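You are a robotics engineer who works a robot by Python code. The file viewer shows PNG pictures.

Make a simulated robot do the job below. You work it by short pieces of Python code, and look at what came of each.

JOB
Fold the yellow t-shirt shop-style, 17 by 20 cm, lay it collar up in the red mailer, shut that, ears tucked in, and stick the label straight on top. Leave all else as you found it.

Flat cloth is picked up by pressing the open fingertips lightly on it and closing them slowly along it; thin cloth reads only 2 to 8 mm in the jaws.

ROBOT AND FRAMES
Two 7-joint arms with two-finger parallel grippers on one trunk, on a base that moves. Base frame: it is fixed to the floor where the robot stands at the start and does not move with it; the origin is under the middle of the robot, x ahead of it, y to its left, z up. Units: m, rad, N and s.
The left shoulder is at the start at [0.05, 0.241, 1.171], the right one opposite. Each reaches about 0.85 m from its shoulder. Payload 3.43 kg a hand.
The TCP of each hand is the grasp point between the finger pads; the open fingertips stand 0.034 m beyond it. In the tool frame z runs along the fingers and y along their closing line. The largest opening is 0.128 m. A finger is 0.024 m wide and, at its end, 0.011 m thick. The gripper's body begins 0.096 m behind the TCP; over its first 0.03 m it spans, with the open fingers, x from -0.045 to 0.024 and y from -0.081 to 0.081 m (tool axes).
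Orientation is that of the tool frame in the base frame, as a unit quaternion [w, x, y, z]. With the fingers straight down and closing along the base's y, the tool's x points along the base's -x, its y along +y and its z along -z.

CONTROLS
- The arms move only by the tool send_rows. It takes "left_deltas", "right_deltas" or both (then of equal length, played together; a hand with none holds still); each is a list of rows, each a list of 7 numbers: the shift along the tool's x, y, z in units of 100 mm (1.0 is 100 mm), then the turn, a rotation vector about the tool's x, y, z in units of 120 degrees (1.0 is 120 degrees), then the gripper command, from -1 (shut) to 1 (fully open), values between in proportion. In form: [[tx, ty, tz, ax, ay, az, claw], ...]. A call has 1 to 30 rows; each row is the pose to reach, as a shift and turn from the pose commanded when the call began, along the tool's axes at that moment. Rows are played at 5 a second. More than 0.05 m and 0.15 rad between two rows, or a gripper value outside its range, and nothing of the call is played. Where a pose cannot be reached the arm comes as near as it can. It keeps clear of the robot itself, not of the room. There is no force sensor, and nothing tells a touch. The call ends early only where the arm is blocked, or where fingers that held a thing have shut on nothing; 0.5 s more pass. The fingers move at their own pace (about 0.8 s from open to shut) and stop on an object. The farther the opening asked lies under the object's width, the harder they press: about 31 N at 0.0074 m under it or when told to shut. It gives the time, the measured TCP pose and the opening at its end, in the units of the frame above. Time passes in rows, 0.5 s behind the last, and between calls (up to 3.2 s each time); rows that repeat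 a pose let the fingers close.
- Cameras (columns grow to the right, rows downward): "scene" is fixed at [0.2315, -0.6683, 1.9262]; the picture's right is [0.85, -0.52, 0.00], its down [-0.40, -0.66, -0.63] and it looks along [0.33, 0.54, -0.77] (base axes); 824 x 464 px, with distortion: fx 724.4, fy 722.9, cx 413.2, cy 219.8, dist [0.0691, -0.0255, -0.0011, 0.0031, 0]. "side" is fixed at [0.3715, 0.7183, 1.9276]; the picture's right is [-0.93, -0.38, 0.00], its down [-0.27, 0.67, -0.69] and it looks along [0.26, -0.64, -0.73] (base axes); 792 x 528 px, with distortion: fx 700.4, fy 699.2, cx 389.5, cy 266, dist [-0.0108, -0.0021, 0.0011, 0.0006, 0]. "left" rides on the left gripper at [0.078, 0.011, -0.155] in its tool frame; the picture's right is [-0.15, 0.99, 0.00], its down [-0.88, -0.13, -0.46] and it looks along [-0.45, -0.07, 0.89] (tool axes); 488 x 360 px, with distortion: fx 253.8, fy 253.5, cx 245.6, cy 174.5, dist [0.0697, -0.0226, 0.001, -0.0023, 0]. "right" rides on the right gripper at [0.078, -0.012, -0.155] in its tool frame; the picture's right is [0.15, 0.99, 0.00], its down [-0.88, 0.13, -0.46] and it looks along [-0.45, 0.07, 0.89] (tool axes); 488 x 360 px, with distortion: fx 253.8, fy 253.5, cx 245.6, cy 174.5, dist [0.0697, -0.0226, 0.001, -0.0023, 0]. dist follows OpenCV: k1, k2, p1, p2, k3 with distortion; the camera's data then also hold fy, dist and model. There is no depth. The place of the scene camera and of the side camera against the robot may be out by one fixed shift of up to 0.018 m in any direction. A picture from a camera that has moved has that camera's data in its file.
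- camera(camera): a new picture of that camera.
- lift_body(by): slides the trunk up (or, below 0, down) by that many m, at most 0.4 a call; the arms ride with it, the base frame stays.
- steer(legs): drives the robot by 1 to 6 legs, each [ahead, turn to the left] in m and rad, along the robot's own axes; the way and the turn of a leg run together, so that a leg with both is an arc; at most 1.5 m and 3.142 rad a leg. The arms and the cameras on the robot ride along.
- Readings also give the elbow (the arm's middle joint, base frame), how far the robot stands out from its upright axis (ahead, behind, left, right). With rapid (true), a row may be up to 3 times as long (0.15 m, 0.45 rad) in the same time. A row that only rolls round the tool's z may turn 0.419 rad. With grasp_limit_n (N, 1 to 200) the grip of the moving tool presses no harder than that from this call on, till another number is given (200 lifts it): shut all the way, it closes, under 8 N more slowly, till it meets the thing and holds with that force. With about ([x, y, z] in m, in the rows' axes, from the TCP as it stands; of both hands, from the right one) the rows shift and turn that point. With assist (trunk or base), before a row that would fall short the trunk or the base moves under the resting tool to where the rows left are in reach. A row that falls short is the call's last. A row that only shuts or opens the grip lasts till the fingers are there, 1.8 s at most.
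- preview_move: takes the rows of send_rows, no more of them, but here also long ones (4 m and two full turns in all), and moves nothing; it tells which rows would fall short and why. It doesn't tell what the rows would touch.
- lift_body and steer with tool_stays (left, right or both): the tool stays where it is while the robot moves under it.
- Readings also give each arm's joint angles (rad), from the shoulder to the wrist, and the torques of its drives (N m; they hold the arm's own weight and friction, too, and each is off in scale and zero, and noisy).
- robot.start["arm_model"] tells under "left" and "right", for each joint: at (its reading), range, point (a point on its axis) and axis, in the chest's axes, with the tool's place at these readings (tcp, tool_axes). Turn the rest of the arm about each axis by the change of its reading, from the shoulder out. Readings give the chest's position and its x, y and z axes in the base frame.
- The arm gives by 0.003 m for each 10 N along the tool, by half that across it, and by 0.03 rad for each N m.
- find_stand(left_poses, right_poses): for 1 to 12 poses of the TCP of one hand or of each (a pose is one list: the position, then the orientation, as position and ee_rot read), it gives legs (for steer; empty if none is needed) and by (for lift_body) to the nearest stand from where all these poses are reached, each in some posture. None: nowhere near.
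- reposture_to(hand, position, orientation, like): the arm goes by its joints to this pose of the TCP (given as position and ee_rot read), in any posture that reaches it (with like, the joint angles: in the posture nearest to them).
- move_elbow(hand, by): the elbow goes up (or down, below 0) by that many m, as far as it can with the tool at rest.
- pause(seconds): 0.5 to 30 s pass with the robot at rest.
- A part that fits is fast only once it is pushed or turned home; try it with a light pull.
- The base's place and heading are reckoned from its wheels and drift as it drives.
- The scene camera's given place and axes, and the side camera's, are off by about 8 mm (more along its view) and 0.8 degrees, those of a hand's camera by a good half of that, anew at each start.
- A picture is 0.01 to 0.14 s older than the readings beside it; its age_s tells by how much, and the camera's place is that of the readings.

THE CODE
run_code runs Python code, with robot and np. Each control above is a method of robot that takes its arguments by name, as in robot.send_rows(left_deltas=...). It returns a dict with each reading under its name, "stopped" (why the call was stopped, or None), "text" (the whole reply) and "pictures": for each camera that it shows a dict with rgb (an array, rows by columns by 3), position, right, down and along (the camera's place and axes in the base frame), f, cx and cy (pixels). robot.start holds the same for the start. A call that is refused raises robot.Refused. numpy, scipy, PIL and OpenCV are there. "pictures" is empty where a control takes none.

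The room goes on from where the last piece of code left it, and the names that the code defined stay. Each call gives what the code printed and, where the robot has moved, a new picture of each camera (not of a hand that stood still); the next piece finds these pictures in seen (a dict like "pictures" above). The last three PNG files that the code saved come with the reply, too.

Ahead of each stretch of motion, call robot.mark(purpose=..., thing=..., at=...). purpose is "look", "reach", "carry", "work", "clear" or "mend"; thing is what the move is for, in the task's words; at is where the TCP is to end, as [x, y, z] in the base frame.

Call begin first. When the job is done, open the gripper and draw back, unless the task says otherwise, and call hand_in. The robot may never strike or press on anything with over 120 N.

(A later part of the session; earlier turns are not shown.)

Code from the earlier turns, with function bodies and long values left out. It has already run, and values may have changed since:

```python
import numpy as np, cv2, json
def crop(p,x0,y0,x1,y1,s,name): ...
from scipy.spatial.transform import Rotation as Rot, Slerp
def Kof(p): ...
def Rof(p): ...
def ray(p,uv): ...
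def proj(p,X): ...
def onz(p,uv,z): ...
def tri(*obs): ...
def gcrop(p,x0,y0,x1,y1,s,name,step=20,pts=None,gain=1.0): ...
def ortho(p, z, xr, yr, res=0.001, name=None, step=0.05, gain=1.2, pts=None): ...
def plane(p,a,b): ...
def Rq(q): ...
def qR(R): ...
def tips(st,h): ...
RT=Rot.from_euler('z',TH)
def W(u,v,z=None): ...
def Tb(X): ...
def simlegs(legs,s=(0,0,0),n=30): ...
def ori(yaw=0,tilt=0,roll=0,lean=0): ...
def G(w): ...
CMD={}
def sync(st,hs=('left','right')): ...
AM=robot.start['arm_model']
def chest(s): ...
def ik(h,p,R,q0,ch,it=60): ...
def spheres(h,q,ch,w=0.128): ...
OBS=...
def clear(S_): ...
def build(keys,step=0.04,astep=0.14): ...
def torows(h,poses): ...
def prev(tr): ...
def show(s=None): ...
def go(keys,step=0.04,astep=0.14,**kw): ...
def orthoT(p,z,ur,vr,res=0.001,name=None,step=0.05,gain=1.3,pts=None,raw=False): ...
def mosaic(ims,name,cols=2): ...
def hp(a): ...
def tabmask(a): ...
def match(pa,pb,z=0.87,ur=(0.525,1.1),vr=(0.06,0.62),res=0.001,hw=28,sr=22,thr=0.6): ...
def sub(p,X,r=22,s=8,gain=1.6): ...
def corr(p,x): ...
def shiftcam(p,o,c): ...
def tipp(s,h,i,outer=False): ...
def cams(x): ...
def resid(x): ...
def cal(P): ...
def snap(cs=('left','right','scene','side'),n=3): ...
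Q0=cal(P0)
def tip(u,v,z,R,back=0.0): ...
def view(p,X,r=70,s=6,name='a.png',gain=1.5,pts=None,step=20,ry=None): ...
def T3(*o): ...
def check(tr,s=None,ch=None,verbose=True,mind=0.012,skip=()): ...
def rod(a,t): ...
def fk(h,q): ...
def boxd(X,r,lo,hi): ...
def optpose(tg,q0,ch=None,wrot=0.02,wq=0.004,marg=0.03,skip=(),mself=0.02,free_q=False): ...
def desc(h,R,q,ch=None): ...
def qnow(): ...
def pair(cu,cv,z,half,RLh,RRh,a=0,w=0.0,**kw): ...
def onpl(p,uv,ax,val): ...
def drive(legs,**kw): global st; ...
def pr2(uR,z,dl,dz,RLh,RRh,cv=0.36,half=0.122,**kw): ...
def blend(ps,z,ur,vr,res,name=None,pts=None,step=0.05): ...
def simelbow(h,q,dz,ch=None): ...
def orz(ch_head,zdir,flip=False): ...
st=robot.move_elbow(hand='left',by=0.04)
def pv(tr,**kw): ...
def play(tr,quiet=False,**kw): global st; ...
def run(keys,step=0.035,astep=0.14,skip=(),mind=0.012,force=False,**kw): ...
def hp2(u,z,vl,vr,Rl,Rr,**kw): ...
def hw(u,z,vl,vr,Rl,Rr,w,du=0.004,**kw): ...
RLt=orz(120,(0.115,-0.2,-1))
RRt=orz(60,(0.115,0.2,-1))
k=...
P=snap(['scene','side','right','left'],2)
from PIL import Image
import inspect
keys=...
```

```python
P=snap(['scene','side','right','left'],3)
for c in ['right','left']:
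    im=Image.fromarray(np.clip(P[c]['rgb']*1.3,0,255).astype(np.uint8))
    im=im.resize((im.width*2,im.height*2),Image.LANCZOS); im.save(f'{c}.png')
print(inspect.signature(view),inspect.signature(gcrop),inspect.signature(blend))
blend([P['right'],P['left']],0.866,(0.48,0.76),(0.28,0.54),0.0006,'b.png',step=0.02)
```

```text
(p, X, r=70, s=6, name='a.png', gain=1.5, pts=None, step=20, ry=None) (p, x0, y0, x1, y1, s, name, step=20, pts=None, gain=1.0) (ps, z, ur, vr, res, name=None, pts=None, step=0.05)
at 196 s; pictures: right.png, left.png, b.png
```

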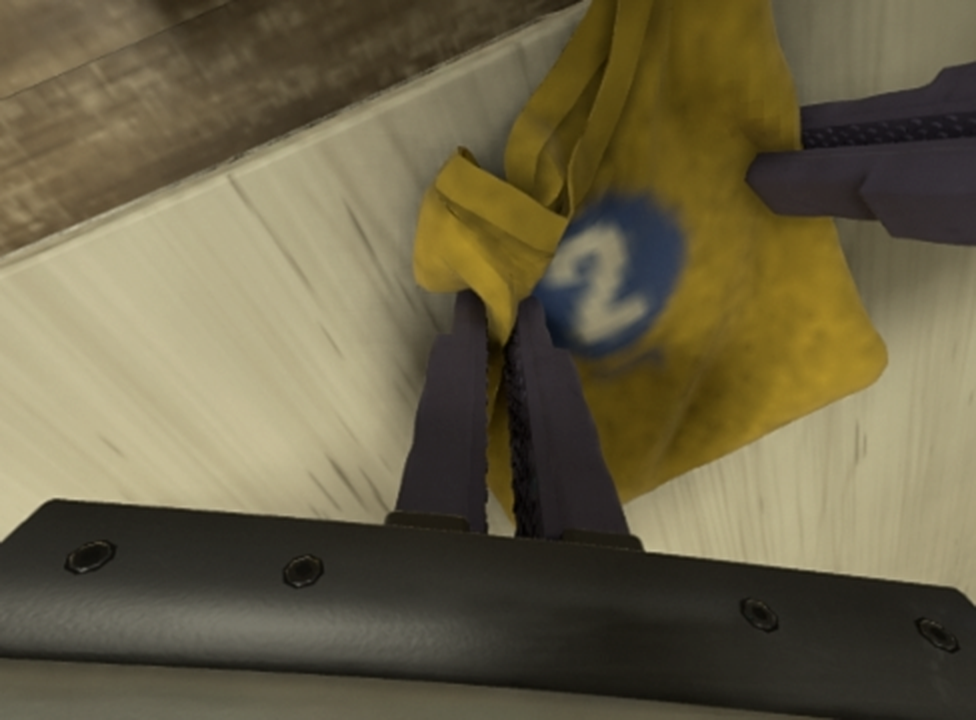

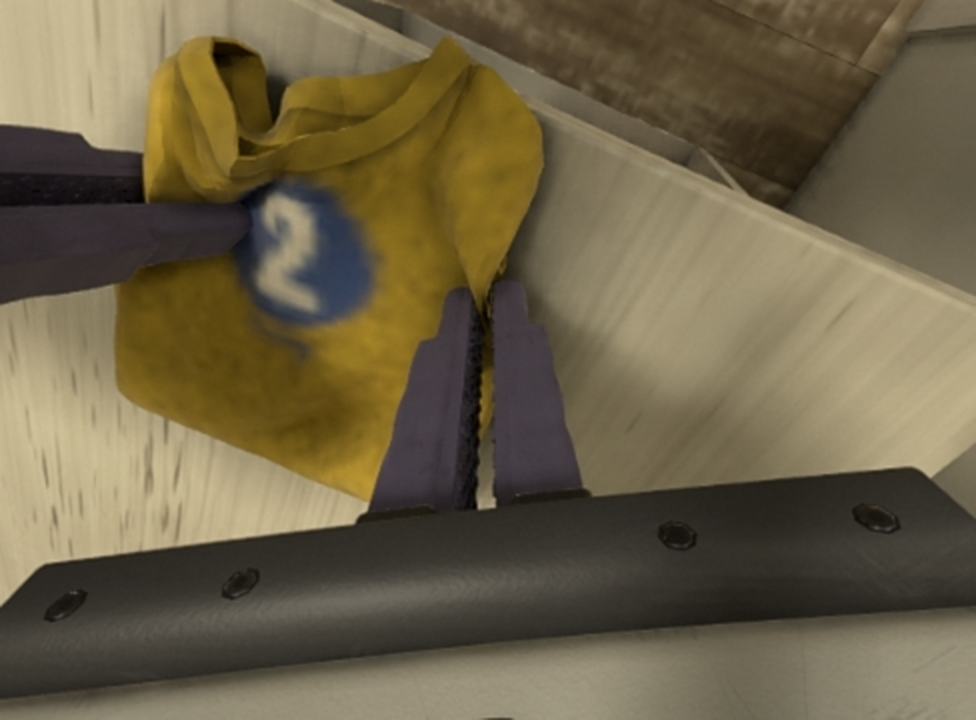

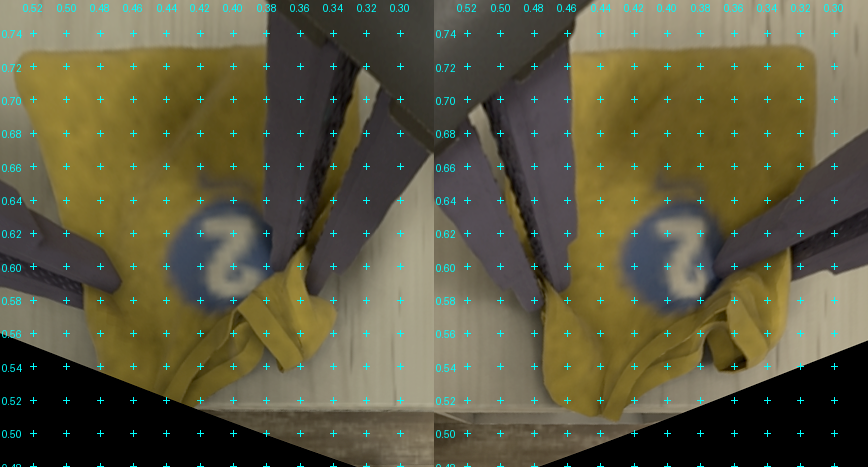

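```python
robot.mark(purpose='carry',thing='yellow t-shirt',at=[float(x) for x in tip(0.61,0.348,0.935,RRt)])
keys=[{'left':(tip(0.590,0.478,0.882,RLt),RLt,0),'right':(tip(0.597,0.354,0.882,RRt),RRt,0),'n':2},
      {'left':(tip(0.608,0.481,0.935,RLt),RLt,0),'right':(tip(0.610,0.347,0.935,RRt),RRt,0),'n':3}]
run(keys,skip=('table',))
P=snap(['scene','side','right','left'],3)
for c in ['right','left']:
    im=Image.fromarray(np.clip(P[c]['rgb']*1.3,0,255).astype(np.uint8))
    im=im.resize((im.width*2,im.height*2),Image.LANCZOS); im.save(f'{c}.png')
view(P['scene'],(0.62,0.41,0.9),80,6,'a.png')
```

```text
left n 5 ikerr 0.0001 {'wall': (0.03, 1)} q [ 1.95  1.01 -1.95  1.93 -1.36  1.23 -1.77] elbowT [0.367 0.746 1.231]
right n 5 ikerr 0.0001 {} q [ 1.72  0.1  -1.66  1.51 -1.5   1.29 -1.19] elbowT [0.514 0.001 1.215]
arm-arm (0.03, 0) OK
left T [0.6041 0.4875 0.9683] err [-0.0001 -0.0001  0.0002] rot 0.003 w 0.0064 elbowT [0.368 0.746 1.233] q [ 1.97  1.01 -1.97  1.93 -1.35  1.22 -1.77]
right T [0.6059 0.3411 0.9683] err [-0.0003  0.0007  0.0002] rot 0.002 w 0.008 elbowT [0.514 0.001 1.218] q [ 1.73  0.1  -1.67  1.52 -1.49  1.28 -1.19]
t 197.2 chestT [0.155 0.25  1.17 ] stopped None
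at 198 s; pictures: scene, right, left, side, right.png, left.png, a.png
```

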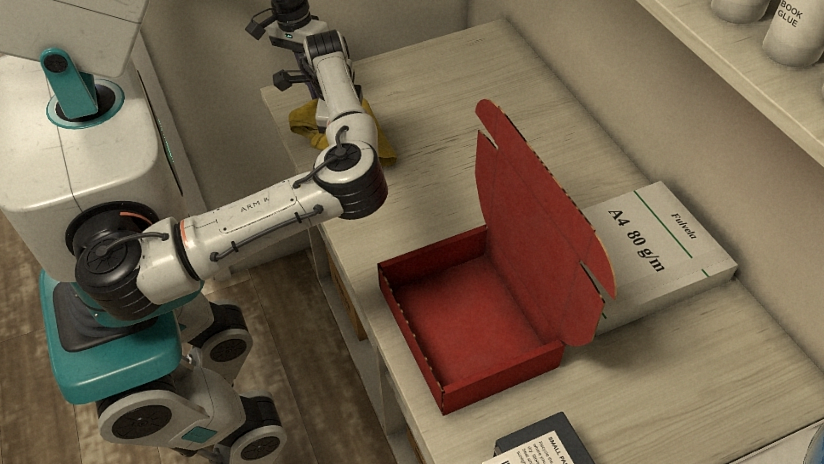

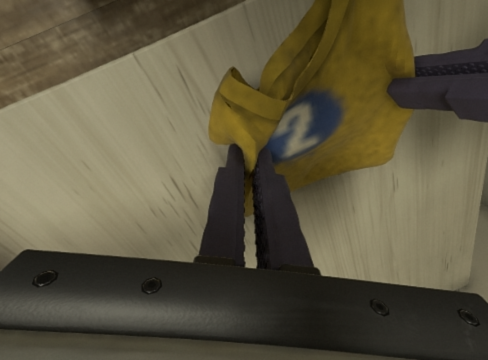

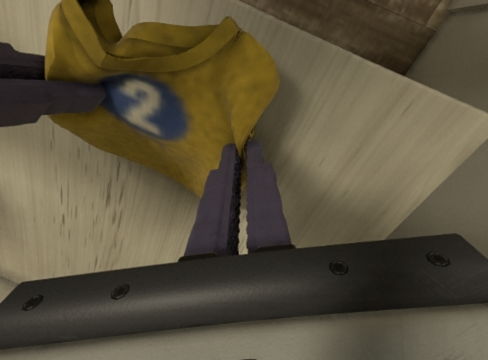

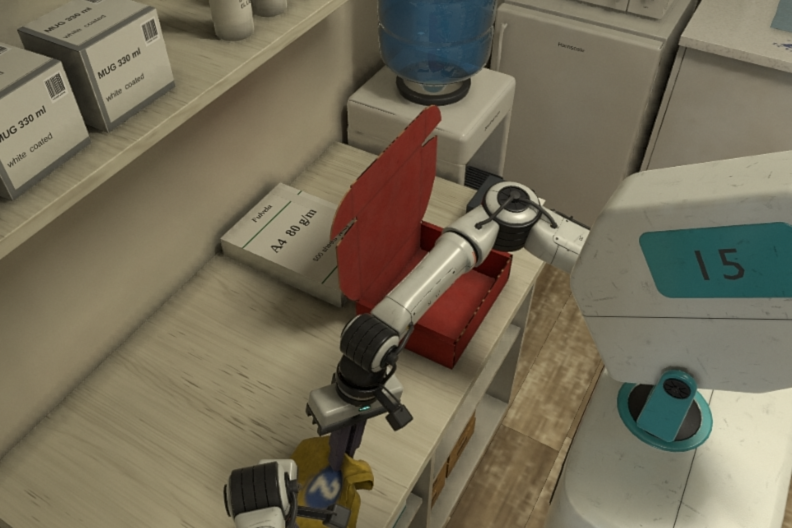

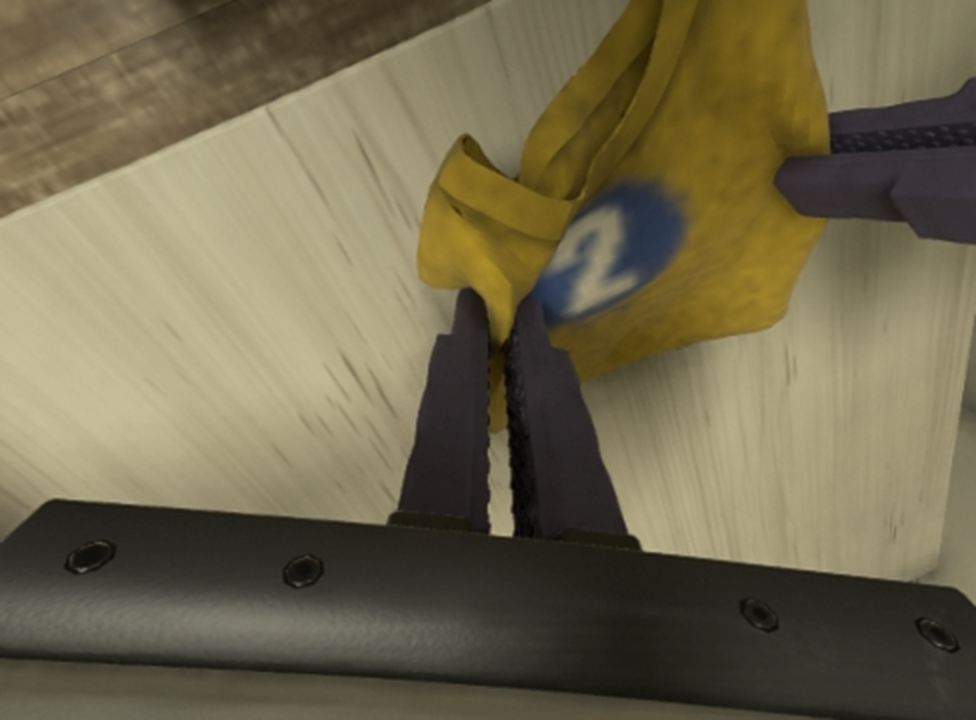

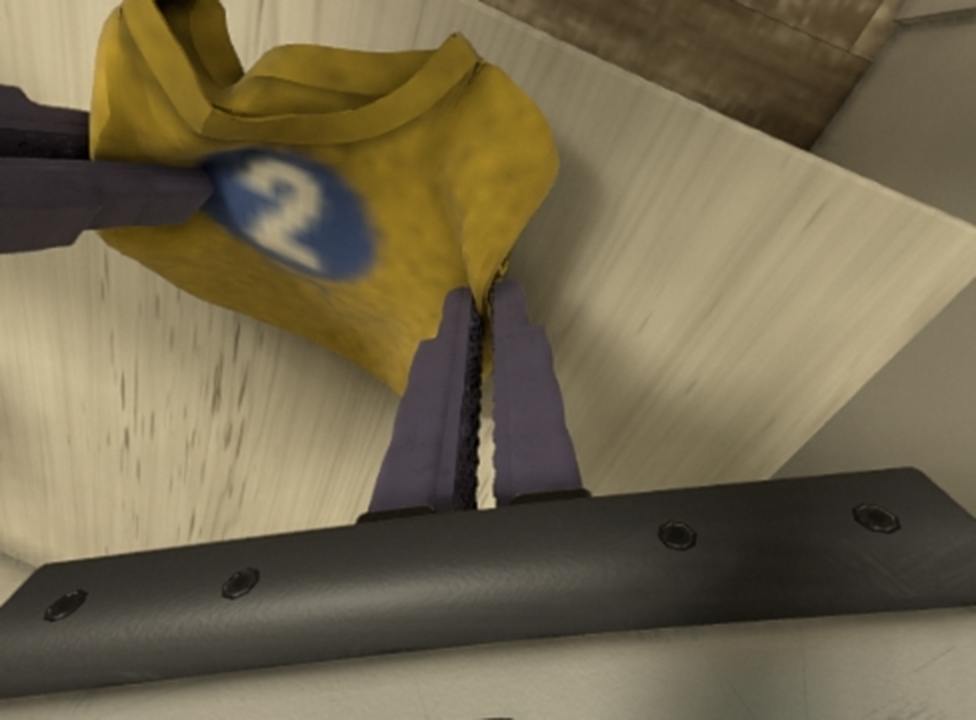

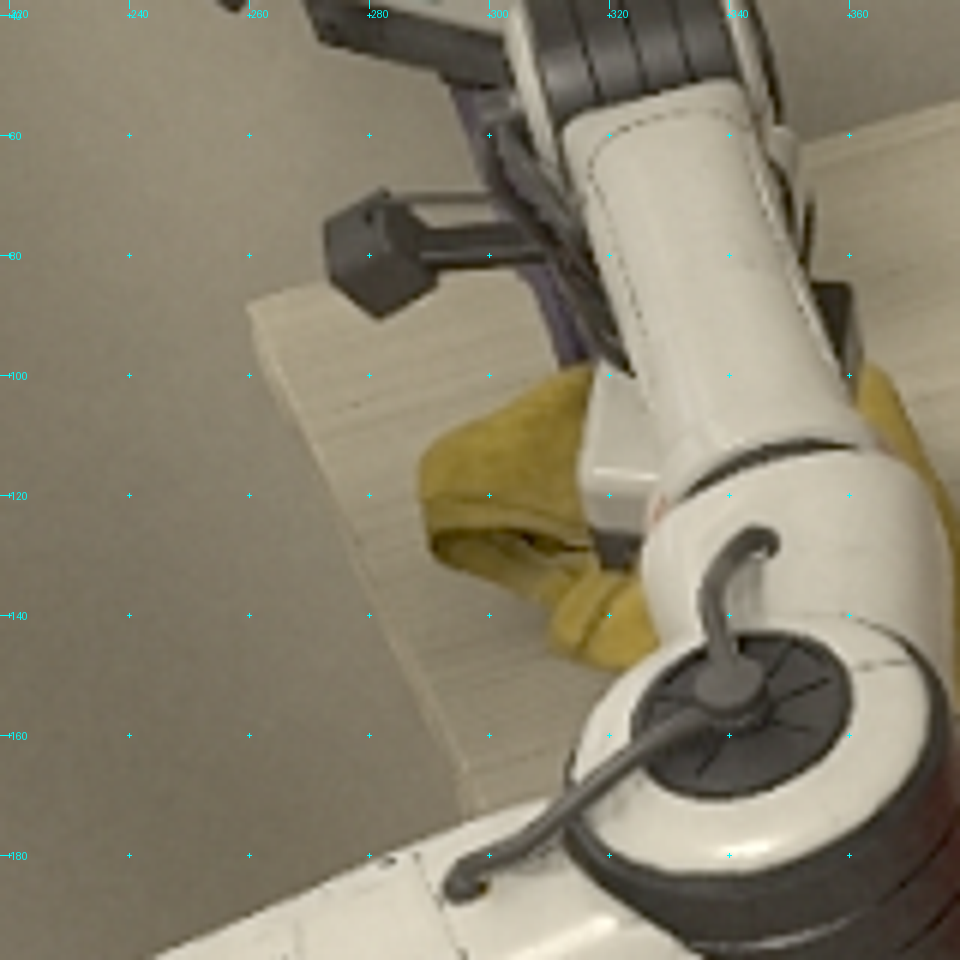

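```python
print(st['text'])
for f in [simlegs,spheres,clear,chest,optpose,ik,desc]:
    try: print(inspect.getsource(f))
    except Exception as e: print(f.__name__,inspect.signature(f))
Image.fromarray(np.clip(Q0['scene']['rgb'],0,255).astype(np.uint8)).resize((1648,928)).save('a.png')
Image.fromarray(np.clip(Q0['side']['rgb'],0,255).astype(np.uint8)).resize((1584,1056)).save('b.png')
```

```text
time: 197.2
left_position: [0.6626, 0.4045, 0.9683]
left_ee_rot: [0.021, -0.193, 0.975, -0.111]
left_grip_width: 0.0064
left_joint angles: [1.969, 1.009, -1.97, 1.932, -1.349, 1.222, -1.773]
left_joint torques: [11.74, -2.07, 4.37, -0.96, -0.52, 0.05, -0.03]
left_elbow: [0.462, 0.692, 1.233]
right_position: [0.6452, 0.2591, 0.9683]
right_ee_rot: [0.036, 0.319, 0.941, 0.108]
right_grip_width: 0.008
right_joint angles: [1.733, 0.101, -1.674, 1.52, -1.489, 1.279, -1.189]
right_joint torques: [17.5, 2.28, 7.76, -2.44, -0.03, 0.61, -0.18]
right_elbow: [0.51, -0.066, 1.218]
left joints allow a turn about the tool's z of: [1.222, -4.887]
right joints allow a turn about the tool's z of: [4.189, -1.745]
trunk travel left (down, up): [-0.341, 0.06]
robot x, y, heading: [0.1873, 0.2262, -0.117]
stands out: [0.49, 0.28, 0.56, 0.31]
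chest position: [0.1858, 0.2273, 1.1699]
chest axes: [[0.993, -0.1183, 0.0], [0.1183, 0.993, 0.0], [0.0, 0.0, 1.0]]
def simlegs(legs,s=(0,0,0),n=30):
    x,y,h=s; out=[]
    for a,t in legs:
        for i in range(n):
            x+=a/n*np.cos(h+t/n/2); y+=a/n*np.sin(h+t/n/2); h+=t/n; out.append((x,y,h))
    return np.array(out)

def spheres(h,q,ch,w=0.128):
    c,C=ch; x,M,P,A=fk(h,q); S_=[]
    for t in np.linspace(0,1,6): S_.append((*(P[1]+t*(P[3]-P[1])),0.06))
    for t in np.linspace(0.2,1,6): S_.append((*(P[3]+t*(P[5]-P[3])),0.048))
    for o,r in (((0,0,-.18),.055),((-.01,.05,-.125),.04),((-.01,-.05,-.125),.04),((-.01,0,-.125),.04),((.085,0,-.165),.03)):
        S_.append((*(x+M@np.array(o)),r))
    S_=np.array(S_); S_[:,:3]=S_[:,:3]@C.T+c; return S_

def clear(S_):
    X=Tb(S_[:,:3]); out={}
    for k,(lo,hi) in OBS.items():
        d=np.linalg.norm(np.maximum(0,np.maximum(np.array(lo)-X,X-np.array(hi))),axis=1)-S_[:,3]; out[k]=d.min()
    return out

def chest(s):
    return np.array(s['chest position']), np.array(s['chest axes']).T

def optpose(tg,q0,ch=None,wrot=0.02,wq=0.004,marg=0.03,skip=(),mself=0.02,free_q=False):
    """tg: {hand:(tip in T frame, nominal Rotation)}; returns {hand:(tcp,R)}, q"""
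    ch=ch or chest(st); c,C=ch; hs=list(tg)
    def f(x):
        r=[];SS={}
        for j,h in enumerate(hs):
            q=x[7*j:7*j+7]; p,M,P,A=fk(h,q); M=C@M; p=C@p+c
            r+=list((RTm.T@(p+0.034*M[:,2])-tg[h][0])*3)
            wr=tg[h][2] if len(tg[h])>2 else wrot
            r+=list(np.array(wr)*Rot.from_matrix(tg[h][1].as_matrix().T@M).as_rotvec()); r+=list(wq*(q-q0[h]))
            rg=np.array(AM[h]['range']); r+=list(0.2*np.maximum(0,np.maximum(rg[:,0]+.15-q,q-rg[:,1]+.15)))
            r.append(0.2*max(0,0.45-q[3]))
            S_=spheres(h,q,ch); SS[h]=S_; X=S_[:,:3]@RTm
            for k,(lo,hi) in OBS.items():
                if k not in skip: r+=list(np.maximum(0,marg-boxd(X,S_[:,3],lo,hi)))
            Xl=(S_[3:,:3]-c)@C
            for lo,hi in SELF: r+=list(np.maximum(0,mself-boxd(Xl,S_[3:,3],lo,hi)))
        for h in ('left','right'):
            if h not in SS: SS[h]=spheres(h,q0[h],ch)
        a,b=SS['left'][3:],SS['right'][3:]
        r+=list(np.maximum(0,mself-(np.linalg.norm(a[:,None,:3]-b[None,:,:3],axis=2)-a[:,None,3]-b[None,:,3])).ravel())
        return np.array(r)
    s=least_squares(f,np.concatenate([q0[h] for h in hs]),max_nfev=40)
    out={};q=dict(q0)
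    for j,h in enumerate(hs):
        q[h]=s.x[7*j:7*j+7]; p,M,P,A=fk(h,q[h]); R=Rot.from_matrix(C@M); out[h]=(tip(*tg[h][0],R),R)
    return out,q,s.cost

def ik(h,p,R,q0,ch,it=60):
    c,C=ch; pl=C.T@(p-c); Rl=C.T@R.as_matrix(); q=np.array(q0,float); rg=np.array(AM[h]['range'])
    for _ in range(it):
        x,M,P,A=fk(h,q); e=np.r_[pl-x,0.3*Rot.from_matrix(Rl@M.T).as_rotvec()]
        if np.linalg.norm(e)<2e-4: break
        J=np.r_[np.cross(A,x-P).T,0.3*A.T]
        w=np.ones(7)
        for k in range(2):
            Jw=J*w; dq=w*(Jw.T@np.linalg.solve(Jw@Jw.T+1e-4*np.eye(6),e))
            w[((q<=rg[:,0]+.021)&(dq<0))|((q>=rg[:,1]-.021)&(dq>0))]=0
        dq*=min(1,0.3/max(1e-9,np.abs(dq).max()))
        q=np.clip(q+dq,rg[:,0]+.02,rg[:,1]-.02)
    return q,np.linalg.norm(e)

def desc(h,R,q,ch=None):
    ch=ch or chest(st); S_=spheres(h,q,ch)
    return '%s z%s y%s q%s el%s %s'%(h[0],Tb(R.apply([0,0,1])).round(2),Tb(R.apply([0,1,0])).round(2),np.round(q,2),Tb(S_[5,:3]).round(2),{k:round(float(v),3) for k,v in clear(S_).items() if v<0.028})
at 198 s; pictures: a.png, b.png
```

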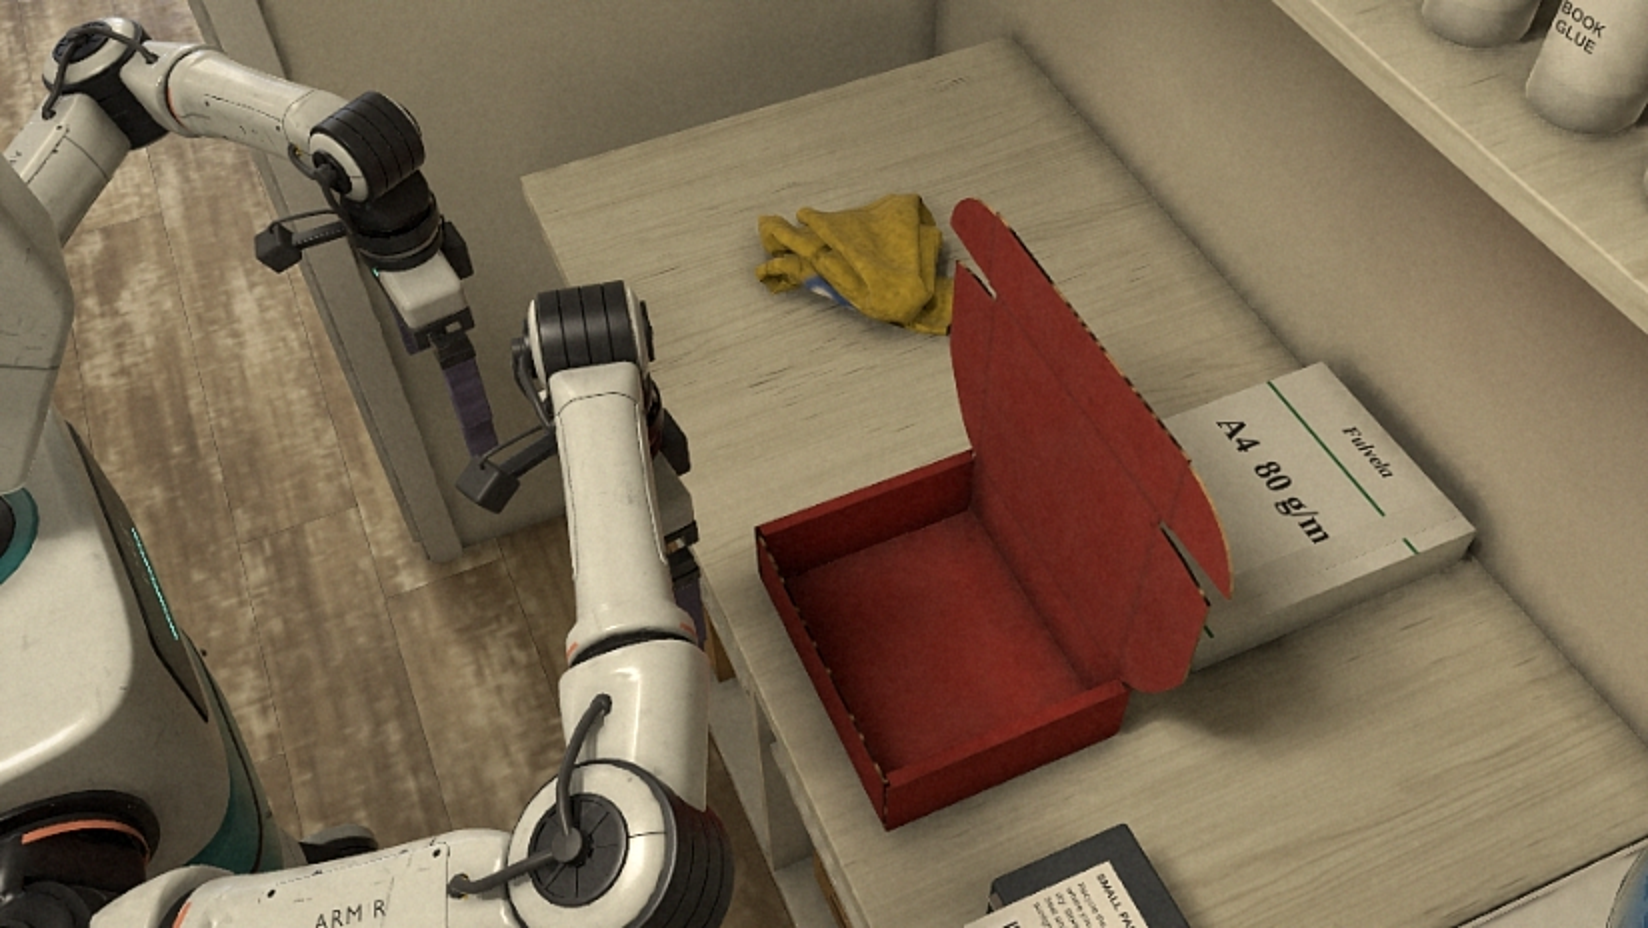

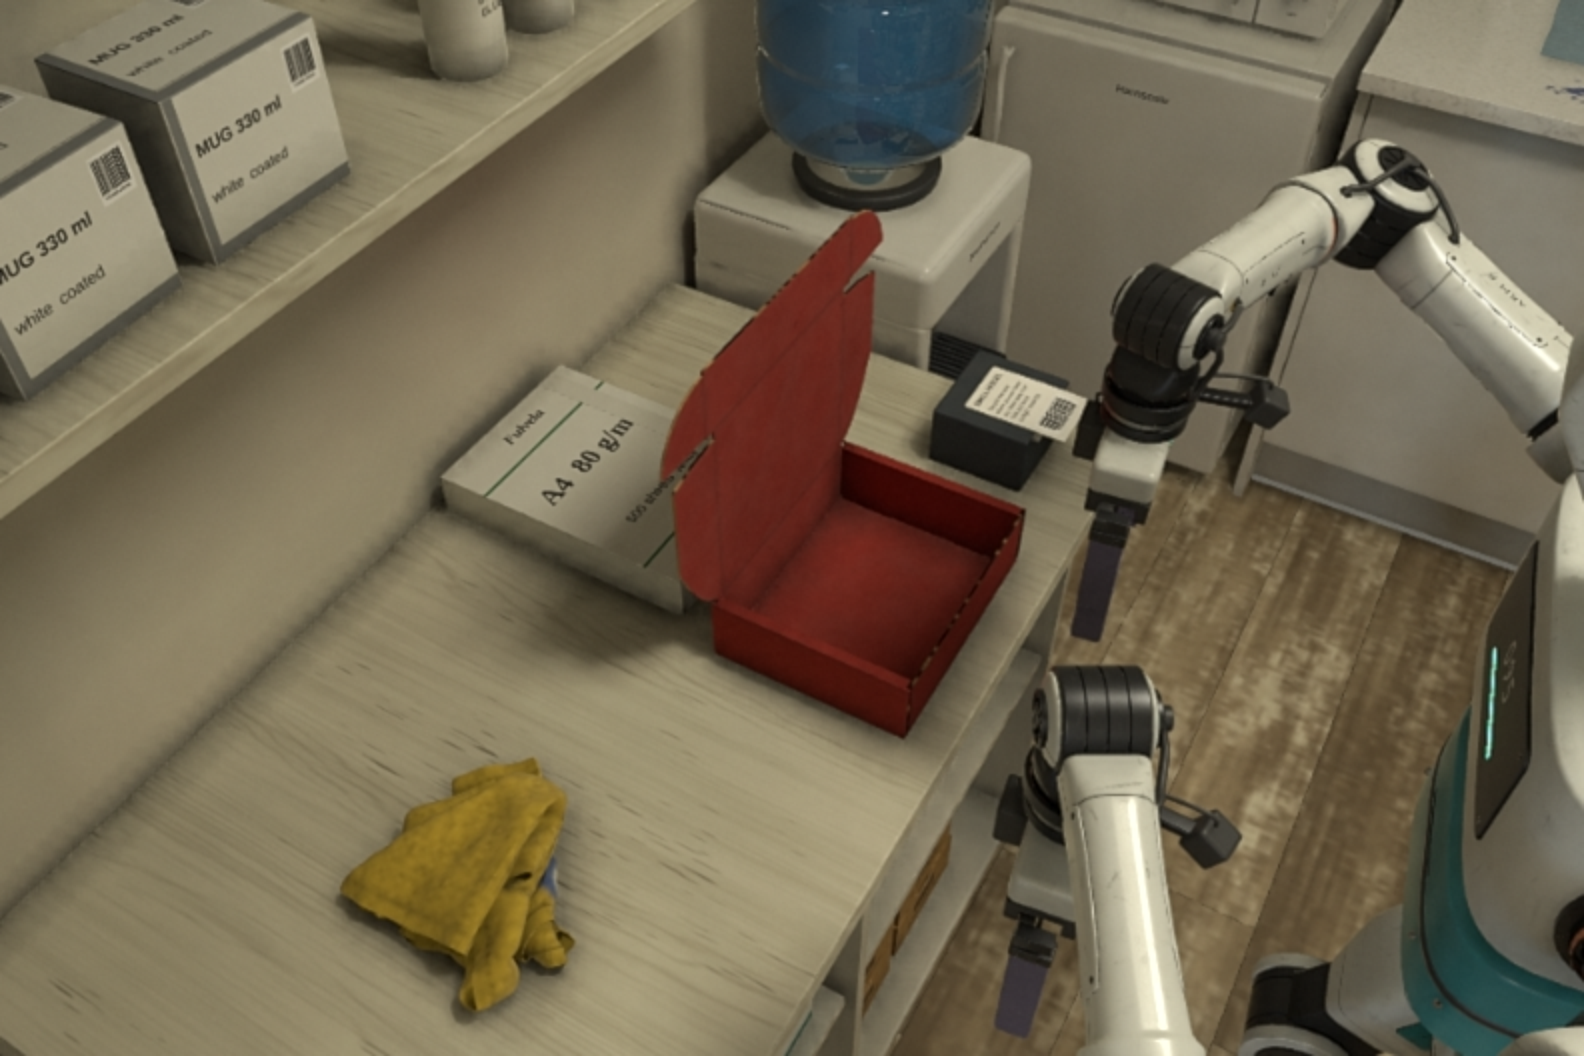

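```python
from PIL import ImageDraw
def hand_boxes(h,w):
    s=1 if h=='left' else -1
    return {'f+':((-.012,w/2,0.008),(.012,w/2+.011,.034)),'f-':((-.012,-w/2-.011,0.008),(.012,-w/2,.034)),
      'g+':((-.013,w/2,-.096),(.013,w/2+.017,.008)),'g-':((-.013,-w/2-.017,-.096),(.013,-w/2,.008)),
      'body':((-.045,-.07,-.165),(.024,.07,-.096)),'wrist':((-.043,-.043,-.28),(.043,.043,-.165)),
      'block':((-.068,-.022,-.225),(-.04,.022,-.16)),'cam':((.07,s*.011-.022,-.195),(.115,s*.011+.022,-.145)),'brk':((.04,-.015,-.205),(.09,.02,-.175))}
def drawhand(p,pos,R,h,w,X0,r,s,name,gain=1.5):
    c=proj(p,pos+R.apply([0,0,-0.1]))
    c=np.array(c).ravel(); x0,y0=int(c[0]-r),int(c[1]-r)
    im=Image.fromarray(np.clip(p['rgb']*gain,0,255).astype(np.uint8)).crop((x0,y0,x0+2*r,y0+2*r)).resize((2*r*s,2*r*s),Image.BICUBIC); d=ImageDraw.Draw(im)
    for k,(lo,hi) in hand_boxes(h,w).items():
        C=np.array([[a,b,cc] for a in (lo[0],hi[0]) for b in (lo[1],hi[1]) for cc in (lo[2],hi[2])])
        U=np.array([np.array(proj(p,pos+R.apply(x))).ravel()[:2] for x in C]); U=(U-[x0,y0]+.5)*s
        for i in range(8):
            for j in (1,2,4):
                if not i&j: d.line([tuple(U[i]),tuple(U[i|j])],fill=(0,255,255))
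    im.save(name)
s0=robot.start
def Rq(q): return Rot.from_quat([q[1],q[2],q[3],q[0]])
drawhand(Q0['side'],np.array(s0['right_position']),Rq(s0['right_ee_rot']),'right',s0['right_grip_width'],None,110,4,'a.png')
drawhand(Q0['scene'],np.array(s0['left_position']),Rq(s0['left_ee_rot']),'left',s0['left_grip_width'],None,110,4,'b.png')
```

```text
at 198 s; pictures: a.png, b.png
```

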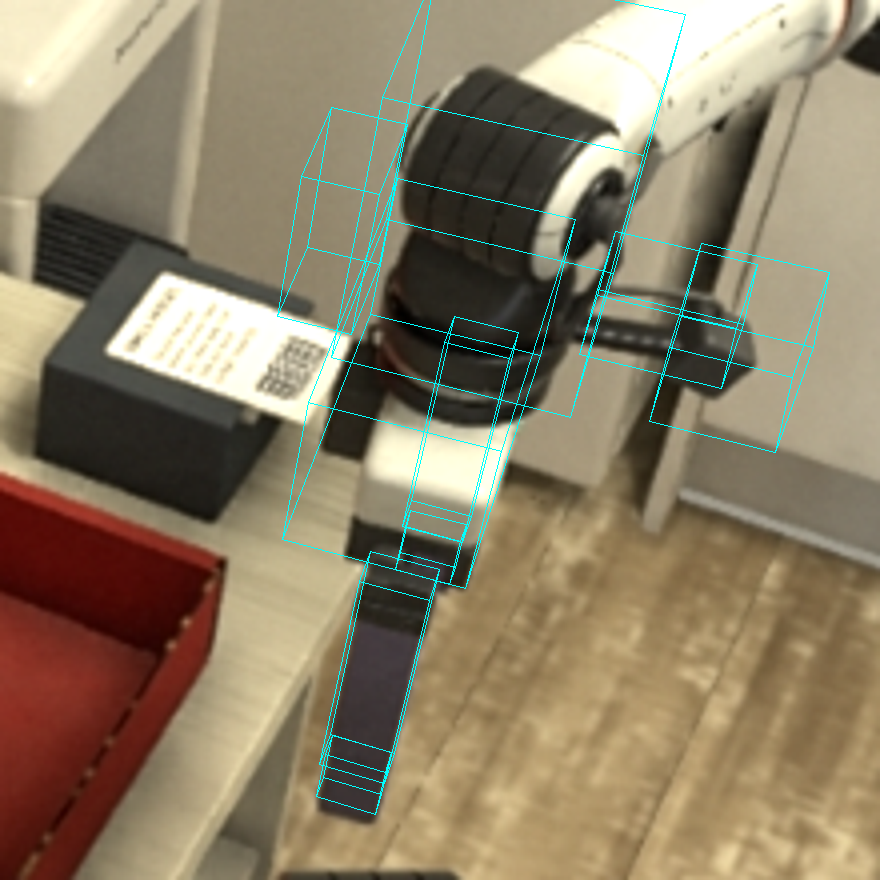

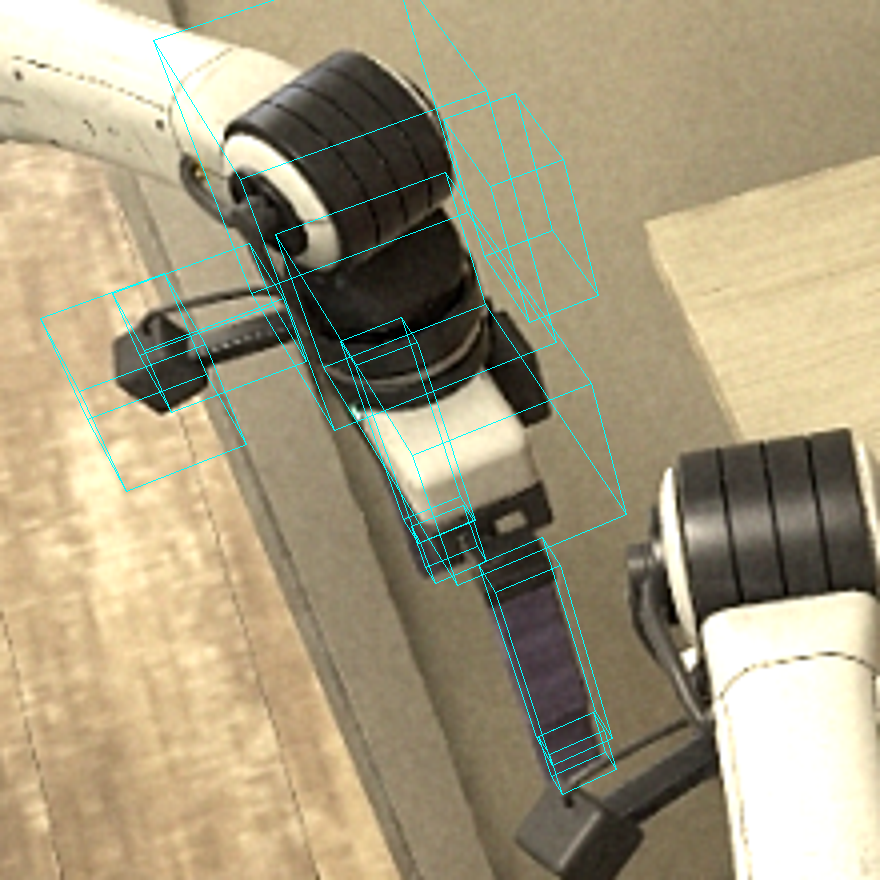

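```python
def hand_boxes(h,w):
    s=1 if h=='left' else -1
    return {'f+':((-.012,w/2,0.008),(.012,w/2+.011,.034)),'f-':((-.012,-w/2-.011,0.008),(.012,-w/2,.034)),
      'g+':((-.013,w/2,-.096),(.013,w/2+.017,.008)),'g-':((-.013,-w/2-.017,-.096),(.013,-w/2,.008)),
      'body':((-.024,-.068,-.155),(.024,.068,-.096)),'wrist':((-.037,-.037,-.26),(.037,.037,-.155)),
      'block':((-.047,-.018,-.165),(-.024,.018,-.108)),'cam':((.068,s*.011-.016,-.185),(.103,s*.011+.016,-.148)),'brk':((.035,s*.006-.01,-.19),(.08,s*.006+.01,-.16))}
drawhand(Q0['side'],np.array(s0['right_position']),Rq(s0['right_ee_rot']),'right',s0['right_grip_width'],None,110,4,'a.png')
drawhand(Q0['scene'],np.array(s0['left_position']),Rq(s0['left_ee_rot']),'left',s0['left_grip_width'],None,110,4,'b.png')
drawhand(P['side'],np.array(st['right_position']),Rq(st['right_ee_rot']),'right',st['right_grip_width'],None,90,5,'c.png')
```

```text
at 198 s; pictures: a.png, b.png, c.png
```

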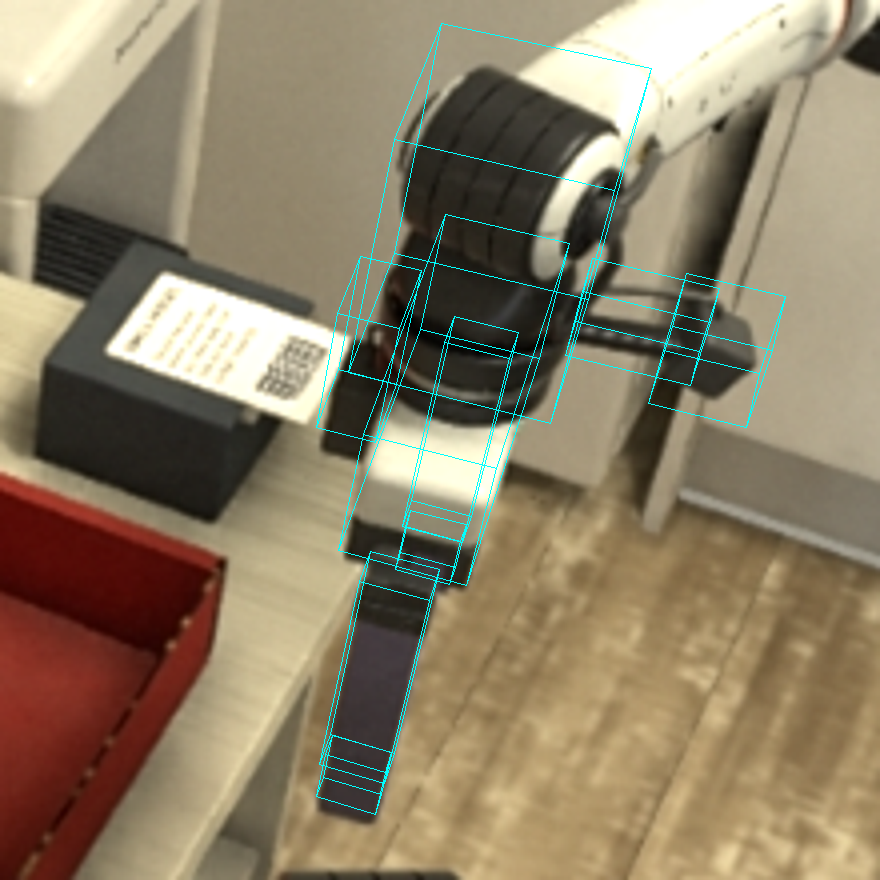

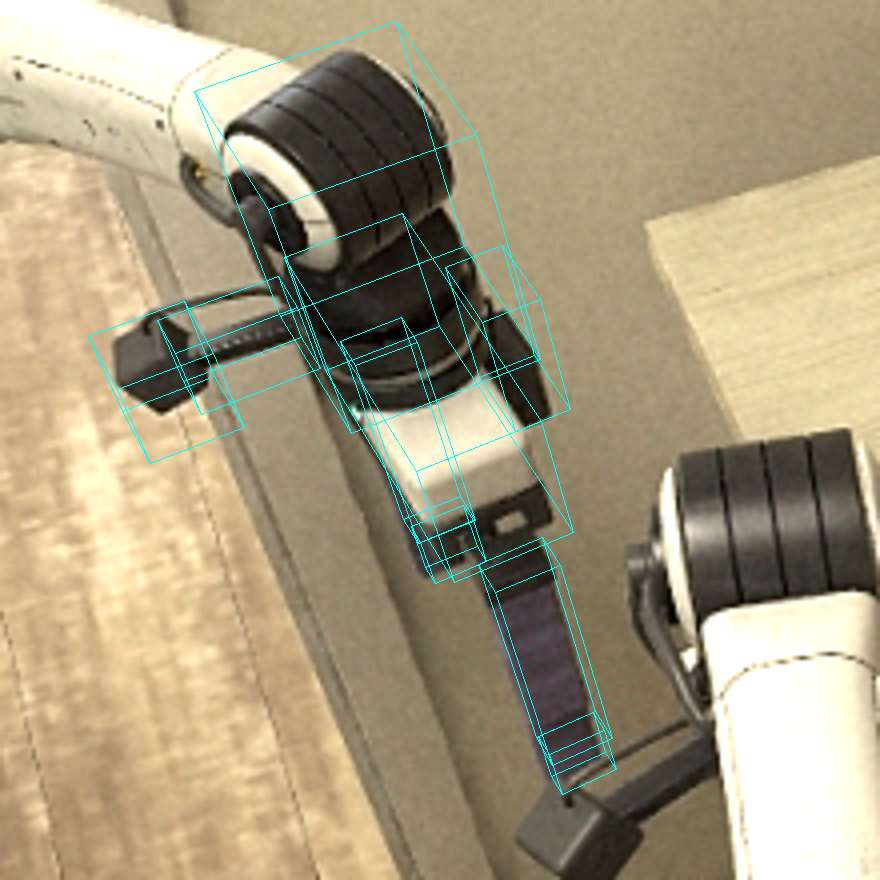

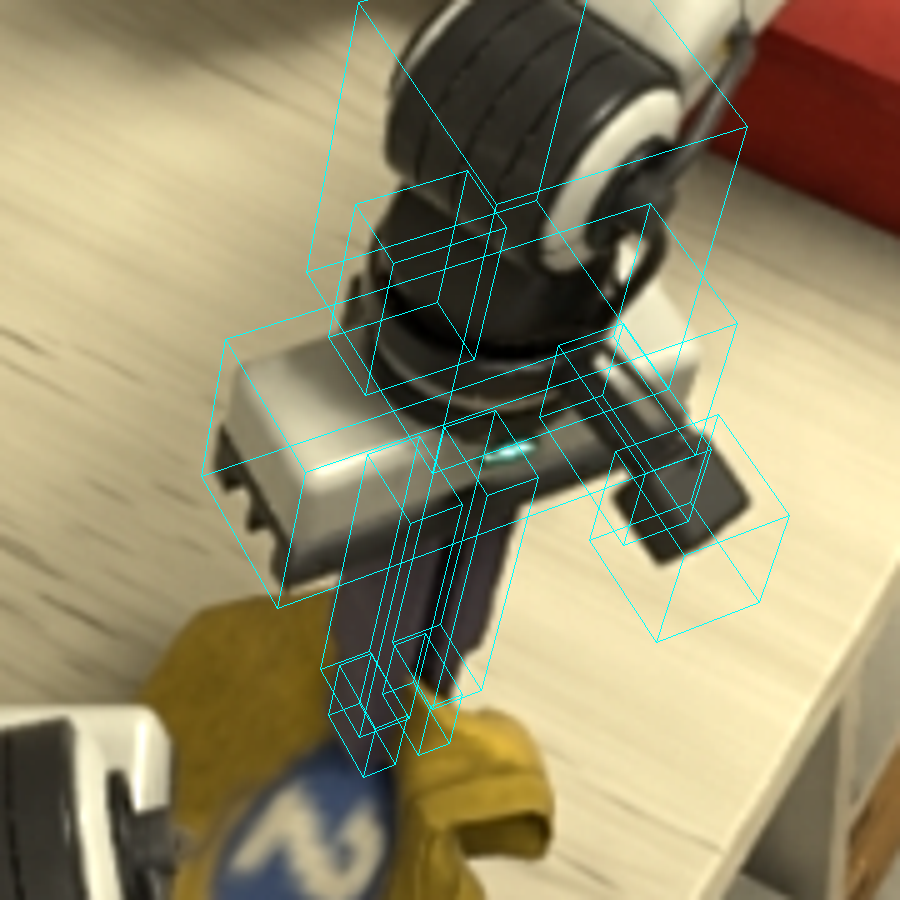

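```python
def box_pts(lo,hi,d=0.016):
    ax=[np.linspace(lo[i],hi[i],max(2,int(np.ceil((hi[i]-lo[i])/d))+1)) for i in range(3)]
    G=np.array(np.meshgrid(*ax,indexing='ij')).reshape(3,-1).T
    on=sum((np.isclose(G[:,i],lo[i])|np.isclose(G[:,i],hi[i])).astype(int) for i in range(3))
    return G[on>=2]
_HP={}
def hand_pts(h,w):
    k=(h,round(w,3))
    if k not in _HP:
        L=[]
        for n,(lo,hi) in hand_boxes(h,w).items():
            if n=='wrist':
                L.append(np.array([[.038*np.cos(a),.038*np.sin(a),z] for a in np.linspace(0,2*np.pi,12,endpoint=False) for z in (-.16,-.19,-.22,-.25)]))
            else: L.append(box_pts(lo,hi,0.008 if n[0] in 'fg' else 0.016))
        _HP[k]=np.vstack(L)
    return _HP[k]
def sdbox(X,lo,hi):
    d=np.maximum(np.array(lo)-X,X-np.array(hi)); return np.linalg.norm(np.maximum(d,0),axis=1)+np.minimum(d.max(1),0)
def hh(pl,Rl,wl,pr,Rr,wr):
    a=Rr.inv().apply(pl+Rl.apply(hand_pts('left',wl))-pr); b=Rl.inv().apply(pr+Rr.apply(hand_pts('right',wr))-pl)
    return min(min(sdbox(a,lo,hi).min() for lo,hi in hand_boxes('right',wr).values()),min(sdbox(b,lo,hi).min() for lo,hi in hand_boxes('left',wl).values()))
WALLS={'lid':((0.759,-0.27,0.86),(0.80,0.112,1.215)),'front':((0.556,-0.207,0.86),(0.562,0.054,0.934)),'lw':((0.558,0.042,0.86),(0.763,0.054,0.934)),'rw':((0.558,-0.207,0.86),(0.763,-0.195,0.934))}
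def hw(h,p,R,w,walls=None):
    X=Tb(p+R.apply(hand_pts(h,w))); return {k:round(float(sdbox(X,lo,hi).min()),3) for k,(lo,hi) in (walls or WALLS).items()}
def chT(u,v,hd=0,z=1.171): return (W(u,v,z),(RT*Rot.from_euler('z',hd)).as_matrix())
ch2=chT(0.19,-0.08)
res=[]
for yl in (50,60,70,80,90):
  for yr in (-20,-40,-60,-80):
    best=None
    for lu in (0.15,0.22,0.3,0.38,0.46):
      for lv in (0,0.1,0.2,0.3):
        RL=orz(yl,(lu,-lv,-1)); pl=tip(0.734,-0.045,0.872,RL)
        if hw('left',pl,RL,0.03)['lid']<0.008: continue
        for ru in (0,0.1,0.2):
          for rv in (0.1,0.2,0.3,0.4):
            c=lu**2+lv**2+ru**2+rv**2
            if best and c>=best[0]: continue
            RR=orz(yr,(ru,rv,-1)); pr=tip(0.602,-0.045,0.872,RR)
            if hw('right',pr,RR,0.03)['front']<0.005: continue
            d=hh(pl,RL,0.03,pr,RR,0.03)
            if d>0.025: best=(round(c,3),lu,lv,ru,rv,round(d,3))
    print(yl,yr,best)
```

```text
50 -20 None
50 -40 None
50 -60 None
50 -80 None
60 -20 None
60 -40 None
60 -60 None
60 -80 None
70 -20 None
70 -40 None
70 -60 None
70 -80 None
80 -20 None
80 -40 None
80 -60 None
80 -80 None
90 -20 None
90 -40 None
90 -60 None
90 -80 None
at 198 s; pictures: none, as the robot has not moved
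```

```python
for yl in (50,60,70,80,90):
    print(yl,[ (lu,hw('left',tip(0.734,-0.045,0.872,orz(yl,(lu,-0.2,-1))),orz(yl,(lu,-0.2,-1)),0.016)['lid']) for lu in (0.15,0.22,0.3,0.38)])
for yr in (-20,-40,-60,-80):
    print(yr,[ (ru,hw('right',tip(0.602,-0.045,0.872,orz(yr,(ru,0.3,-1))),orz(yr,(ru,0.3,-1)),0.03)['front']) for ru in (0,0.1,0.2,0.3)])
for yl in (60,75,90):
  for yr in (-30,-60,-90):
    o=[]
    for lv,rv in ((0.1,0.2),(0.2,0.3),(0.3,0.4),(0.4,0.5)):
        RL=orz(yl,(0.25,-lv,-1)); pl=tip(0.734,-0.045,0.872,RL); RR=orz(yr,(0.15,rv,-1)); pr=tip(0.602,-0.045,0.872,RR)
        o.append(round(hh(pl,RL,0.03,pr,RR,0.03),3))
    print(yl,yr,o)
print(hh(CMD['left'][0],CMD['left'][1],0.006,CMD['right'][0],CMD['right'][1],0.008))
```

```text
50 [(0.15, -0.018), (0.22, -0.009), (0.3, 0.001), (0.38, 0.005)]
60 [(0.15, -0.011), (0.22, -0.002), (0.3, 0.006), (0.38, 0.006)]
70 [(0.15, -0.004), (0.22, 0.006), (0.3, 0.007), (0.38, 0.008)]
80 [(0.15, -0.003), (0.22, 0.006), (0.3, 0.01), (0.38, 0.01)]
90 [(0.15, -0.001), (0.22, 0.008), (0.3, 0.012), (0.38, 0.013)]
-20 [(0, 0.006), (0.1, -0.001), (0.2, -0.003), (0.3, -0.003)]
-40 [(0, 0.007), (0.1, 0.001), (0.2, -0.002), (0.3, -0.002)]
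-60 [(0, 0.012), (0.1, 0.007), (0.2, 0.001), (0.3, -0.003)]
-80 [(0, 0.021), (0.1, 0.015), (0.2, 0.009), (0.3, 0.002)]
60 -30 [np.float64(0.0), np.float64(0.002), np.float64(0.029), np.float64(0.039)]
60 -60 [np.float64(-0.02), np.float64(-0.001), np.float64(0.012), np.float64(0.032)]
60 -90 [np.float64(-0.008), np.float64(0.002), np.float64(0.025), np.float64(0.038)]
75 -30 [np.float64(-0.003), np.float64(0.005), np.float64(0.026), np.float64(0.036)]
75 -60 [np.float64(-0.021), np.float64(-0.007), np.float64(0.015), np.float64(0.032)]
75 -90 [np.float64(-0.007), np.float64(0.004), np.float64(0.027), np.float64(0.049)]
90 -30 [np.float64(-0.004), np.float64(0.007), np.float64(0.02), np.float64(0.04)]
90 -60 [np.float64(-0.02), np.float64(-0.004), np.float64(0.012), np.float64(0.029)]
90 -90 [np.float64(-0.016), np.float64(0.003), np.float64(0.028), np.float64(0.056)]
0.04595394026293929
at 198 s; pictures: none, as the robot has not moved
```

```python
from scipy.optimize import minimize
def hwf(h,p,R,w,k): 
    X=Tb(p+R.apply(hand_pts(h,w))); return sdbox(X,*WALLS[k]).min()
def mk(x): return orz(x[0]*57.3,(x[1],x[2],-1)),orz(x[3]*57.3,(x[4],x[5],-1))
rigL=Rot.from_euler('z',-np.pi/2)*RLt; rigR=Rot.from_euler('z',-np.pi/2)*RRt
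def cost(x):
    RL,RR=mk(x); pl=tip(0.733,-0.045,0.872,RL); pr=tip(0.601,-0.045,0.872,RR)
    c=(RL*rigL.inv()).magnitude()**2+(RR*rigR.inv()).magnitude()**2+1.5*(x[1]**2+x[2]**2+x[4]**2+x[5]**2)
    c+=3e4*(max(0,0.006-hwf('left',pl,RL,0.016,'lid'))**2+max(0,0.005-hwf('right',pr,RR,0.016,'front'))**2+max(0,0.025-hh(pl,RL,0.016,pr,RR,0.016))**2)
    return c
for x0 in ([1.1,0.3,-0.3,-0.4,0.1,0.4],[0.6,0.45,-0.3,0.0,0.1,0.4],[1.5,0.22,-0.3,-1.5,0.2,0.4],[1.1,0.3,-0.1,0.3,0.1,0.4],[1.1,0.3,-0.4,0.6,0.1,0.1]):
    r=minimize(cost,x0,method='Nelder-Mead',options={'maxfev':500,'xatol':0.005,'fatol':0.002})
    RL,RR=mk(r.x); pl=tip(0.733,-0.045,0.872,RL); pr=tip(0.601,-0.045,0.872,RR)
    print(round(r.fun,2),(r.x*[57.3,1,1,57.3,1,1]).round(2),hw('left',pl,RL,0.016),hw('right',pr,RR,0.016),round(hh(pl,RL,0.016,pr,RR,0.016),3))
```

```text
1.21 [ 58.63   0.31  -0.37 -20.32   0.1    0.33] {'lid': 0.006, 'front': 0.07, 'lw': 0.032, 'rw': 0.129} {'lid': 0.099, 'front': 0.005, 'lw': 0.07, 'rw': 0.082} 0.025
1.49 [13.87  0.41 -0.37  0.07  0.14  0.33] {'lid': 0.005, 'front': 0.063, 'lw': 0.042, 'rw': 0.133} {'lid': 0.107, 'front': 0.005, 'lw': 0.075, 'rw': 0.083} 0.025
1.26 [ 60.97   0.29  -0.33 -20.6    0.07   0.39] {'lid': 0.006, 'front': 0.075, 'lw': 0.035, 'rw': 0.129} {'lid': 0.095, 'front': 0.007, 'lw': 0.07, 'rw': 0.073} 0.025
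2.58 [ 47.75   0.34  -0.03 -26.64   0.51   0.34] {'lid': 0.006, 'front': 0.082, 'lw': 0.058, 'rw': 0.102} {'lid': 0.138, 'front': -0.001, 'lw': 0.067, 'rw': 0.077} 0.026
2.3 [93.53  0.2  -0.45 12.56  0.06  0.16] {'lid': 0.005, 'front': 0.082, 'lw': 0.027, 'rw': 0.132} {'lid': 0.095, 'front': 0.008, 'lw': 0.072, 'rw': 0.105} 0.024
at 198 s; pictures: none, as the robot has not moved
```

```python
print(np.round(AM['left']['range'],2).tolist()); print(np.round(AM['right']['range'],2).tolist())
RLb=orz(59,(0.31,-0.37,-1)); RRb=orz(-20,(0.10,0.33,-1))
def pair(cu,cv,z,ang,d,f):
    """centre, heading of the line right->left (deg), spacing; f: share of the change of the hands' own orientation"""
    e=np.array([np.cos(np.radians(ang)),np.sin(np.radians(ang))]); out={}
    for h,s,Ra,Rb in (('left',1,RLt,RLb),('right',-1,RRt,RRb)):
        A=Rot.from_euler('z',-np.pi/2)*Ra; rv=(Rb*A.inv()).as_rotvec(); R=Rot.from_euler('z',np.radians(ang))*Rot.from_rotvec(rv*f)*A
        out[h]=(tip(cu+s*d/2*e[0],cv+s*d/2*e[1],z,R),R,0)
    return out
def hhtr(tr): 
    d=[hh(a[0],a[1],max(a[2],0.008),b[0],b[1],max(b[2],0.008)) for a,b in zip(tr['left'],tr['right'])]; return round(min(d),3),int(np.argmin(d))
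keysA=[pair(0.635,0.412,0.985,90,0.134,0),pair(0.64,0.40,1.04,82,0.134,0.05),pair(0.63,0.365,1.07,62,0.134,0.3),pair(0.615,0.32,1.085,40,0.134,0.55),pair(0.60,0.28,1.09,20,0.133,0.8),pair(0.59,0.25,1.09,0,0.132,1)]
trA=build(keysA,0.035,0.12); check(trA); print(hhtr(trA))
for i in range(0,len(trA['left']),3):
    pass
print(pv(trA))
```

```text
[[-1.15, 2.97], [-0.31, 2.57], [-2.57, 2.57], [0.03, 2.51], [-2.86, 2.86], [-2.01, 2.01], [-3.0, 3.0]]
[[-1.15, 2.97], [-0.31, 2.57], [-2.57, 2.57], [0.03, 2.51], [-2.86, 2.86], [-2.01, 2.01], [-3.0, 3.0]]
left n 16 ikerr 0.0000 {'wall': (0.04, 0)} q [ 2.05  0.45 -1.66  1.67 -1.28  1.23 -2.49] elbowT [0.456 0.612 1.3  ]
right n 16 ikerr 0.0000 {} q [ 2.09  0.53 -1.55  1.96 -1.11  1.34  0.24] elbowT [ 0.45  -0.129  1.307]
arm-arm (0.004, 15) NOT OK
(np.float64(0.024), 13)
True
at 198 s; pictures: scene, side
```

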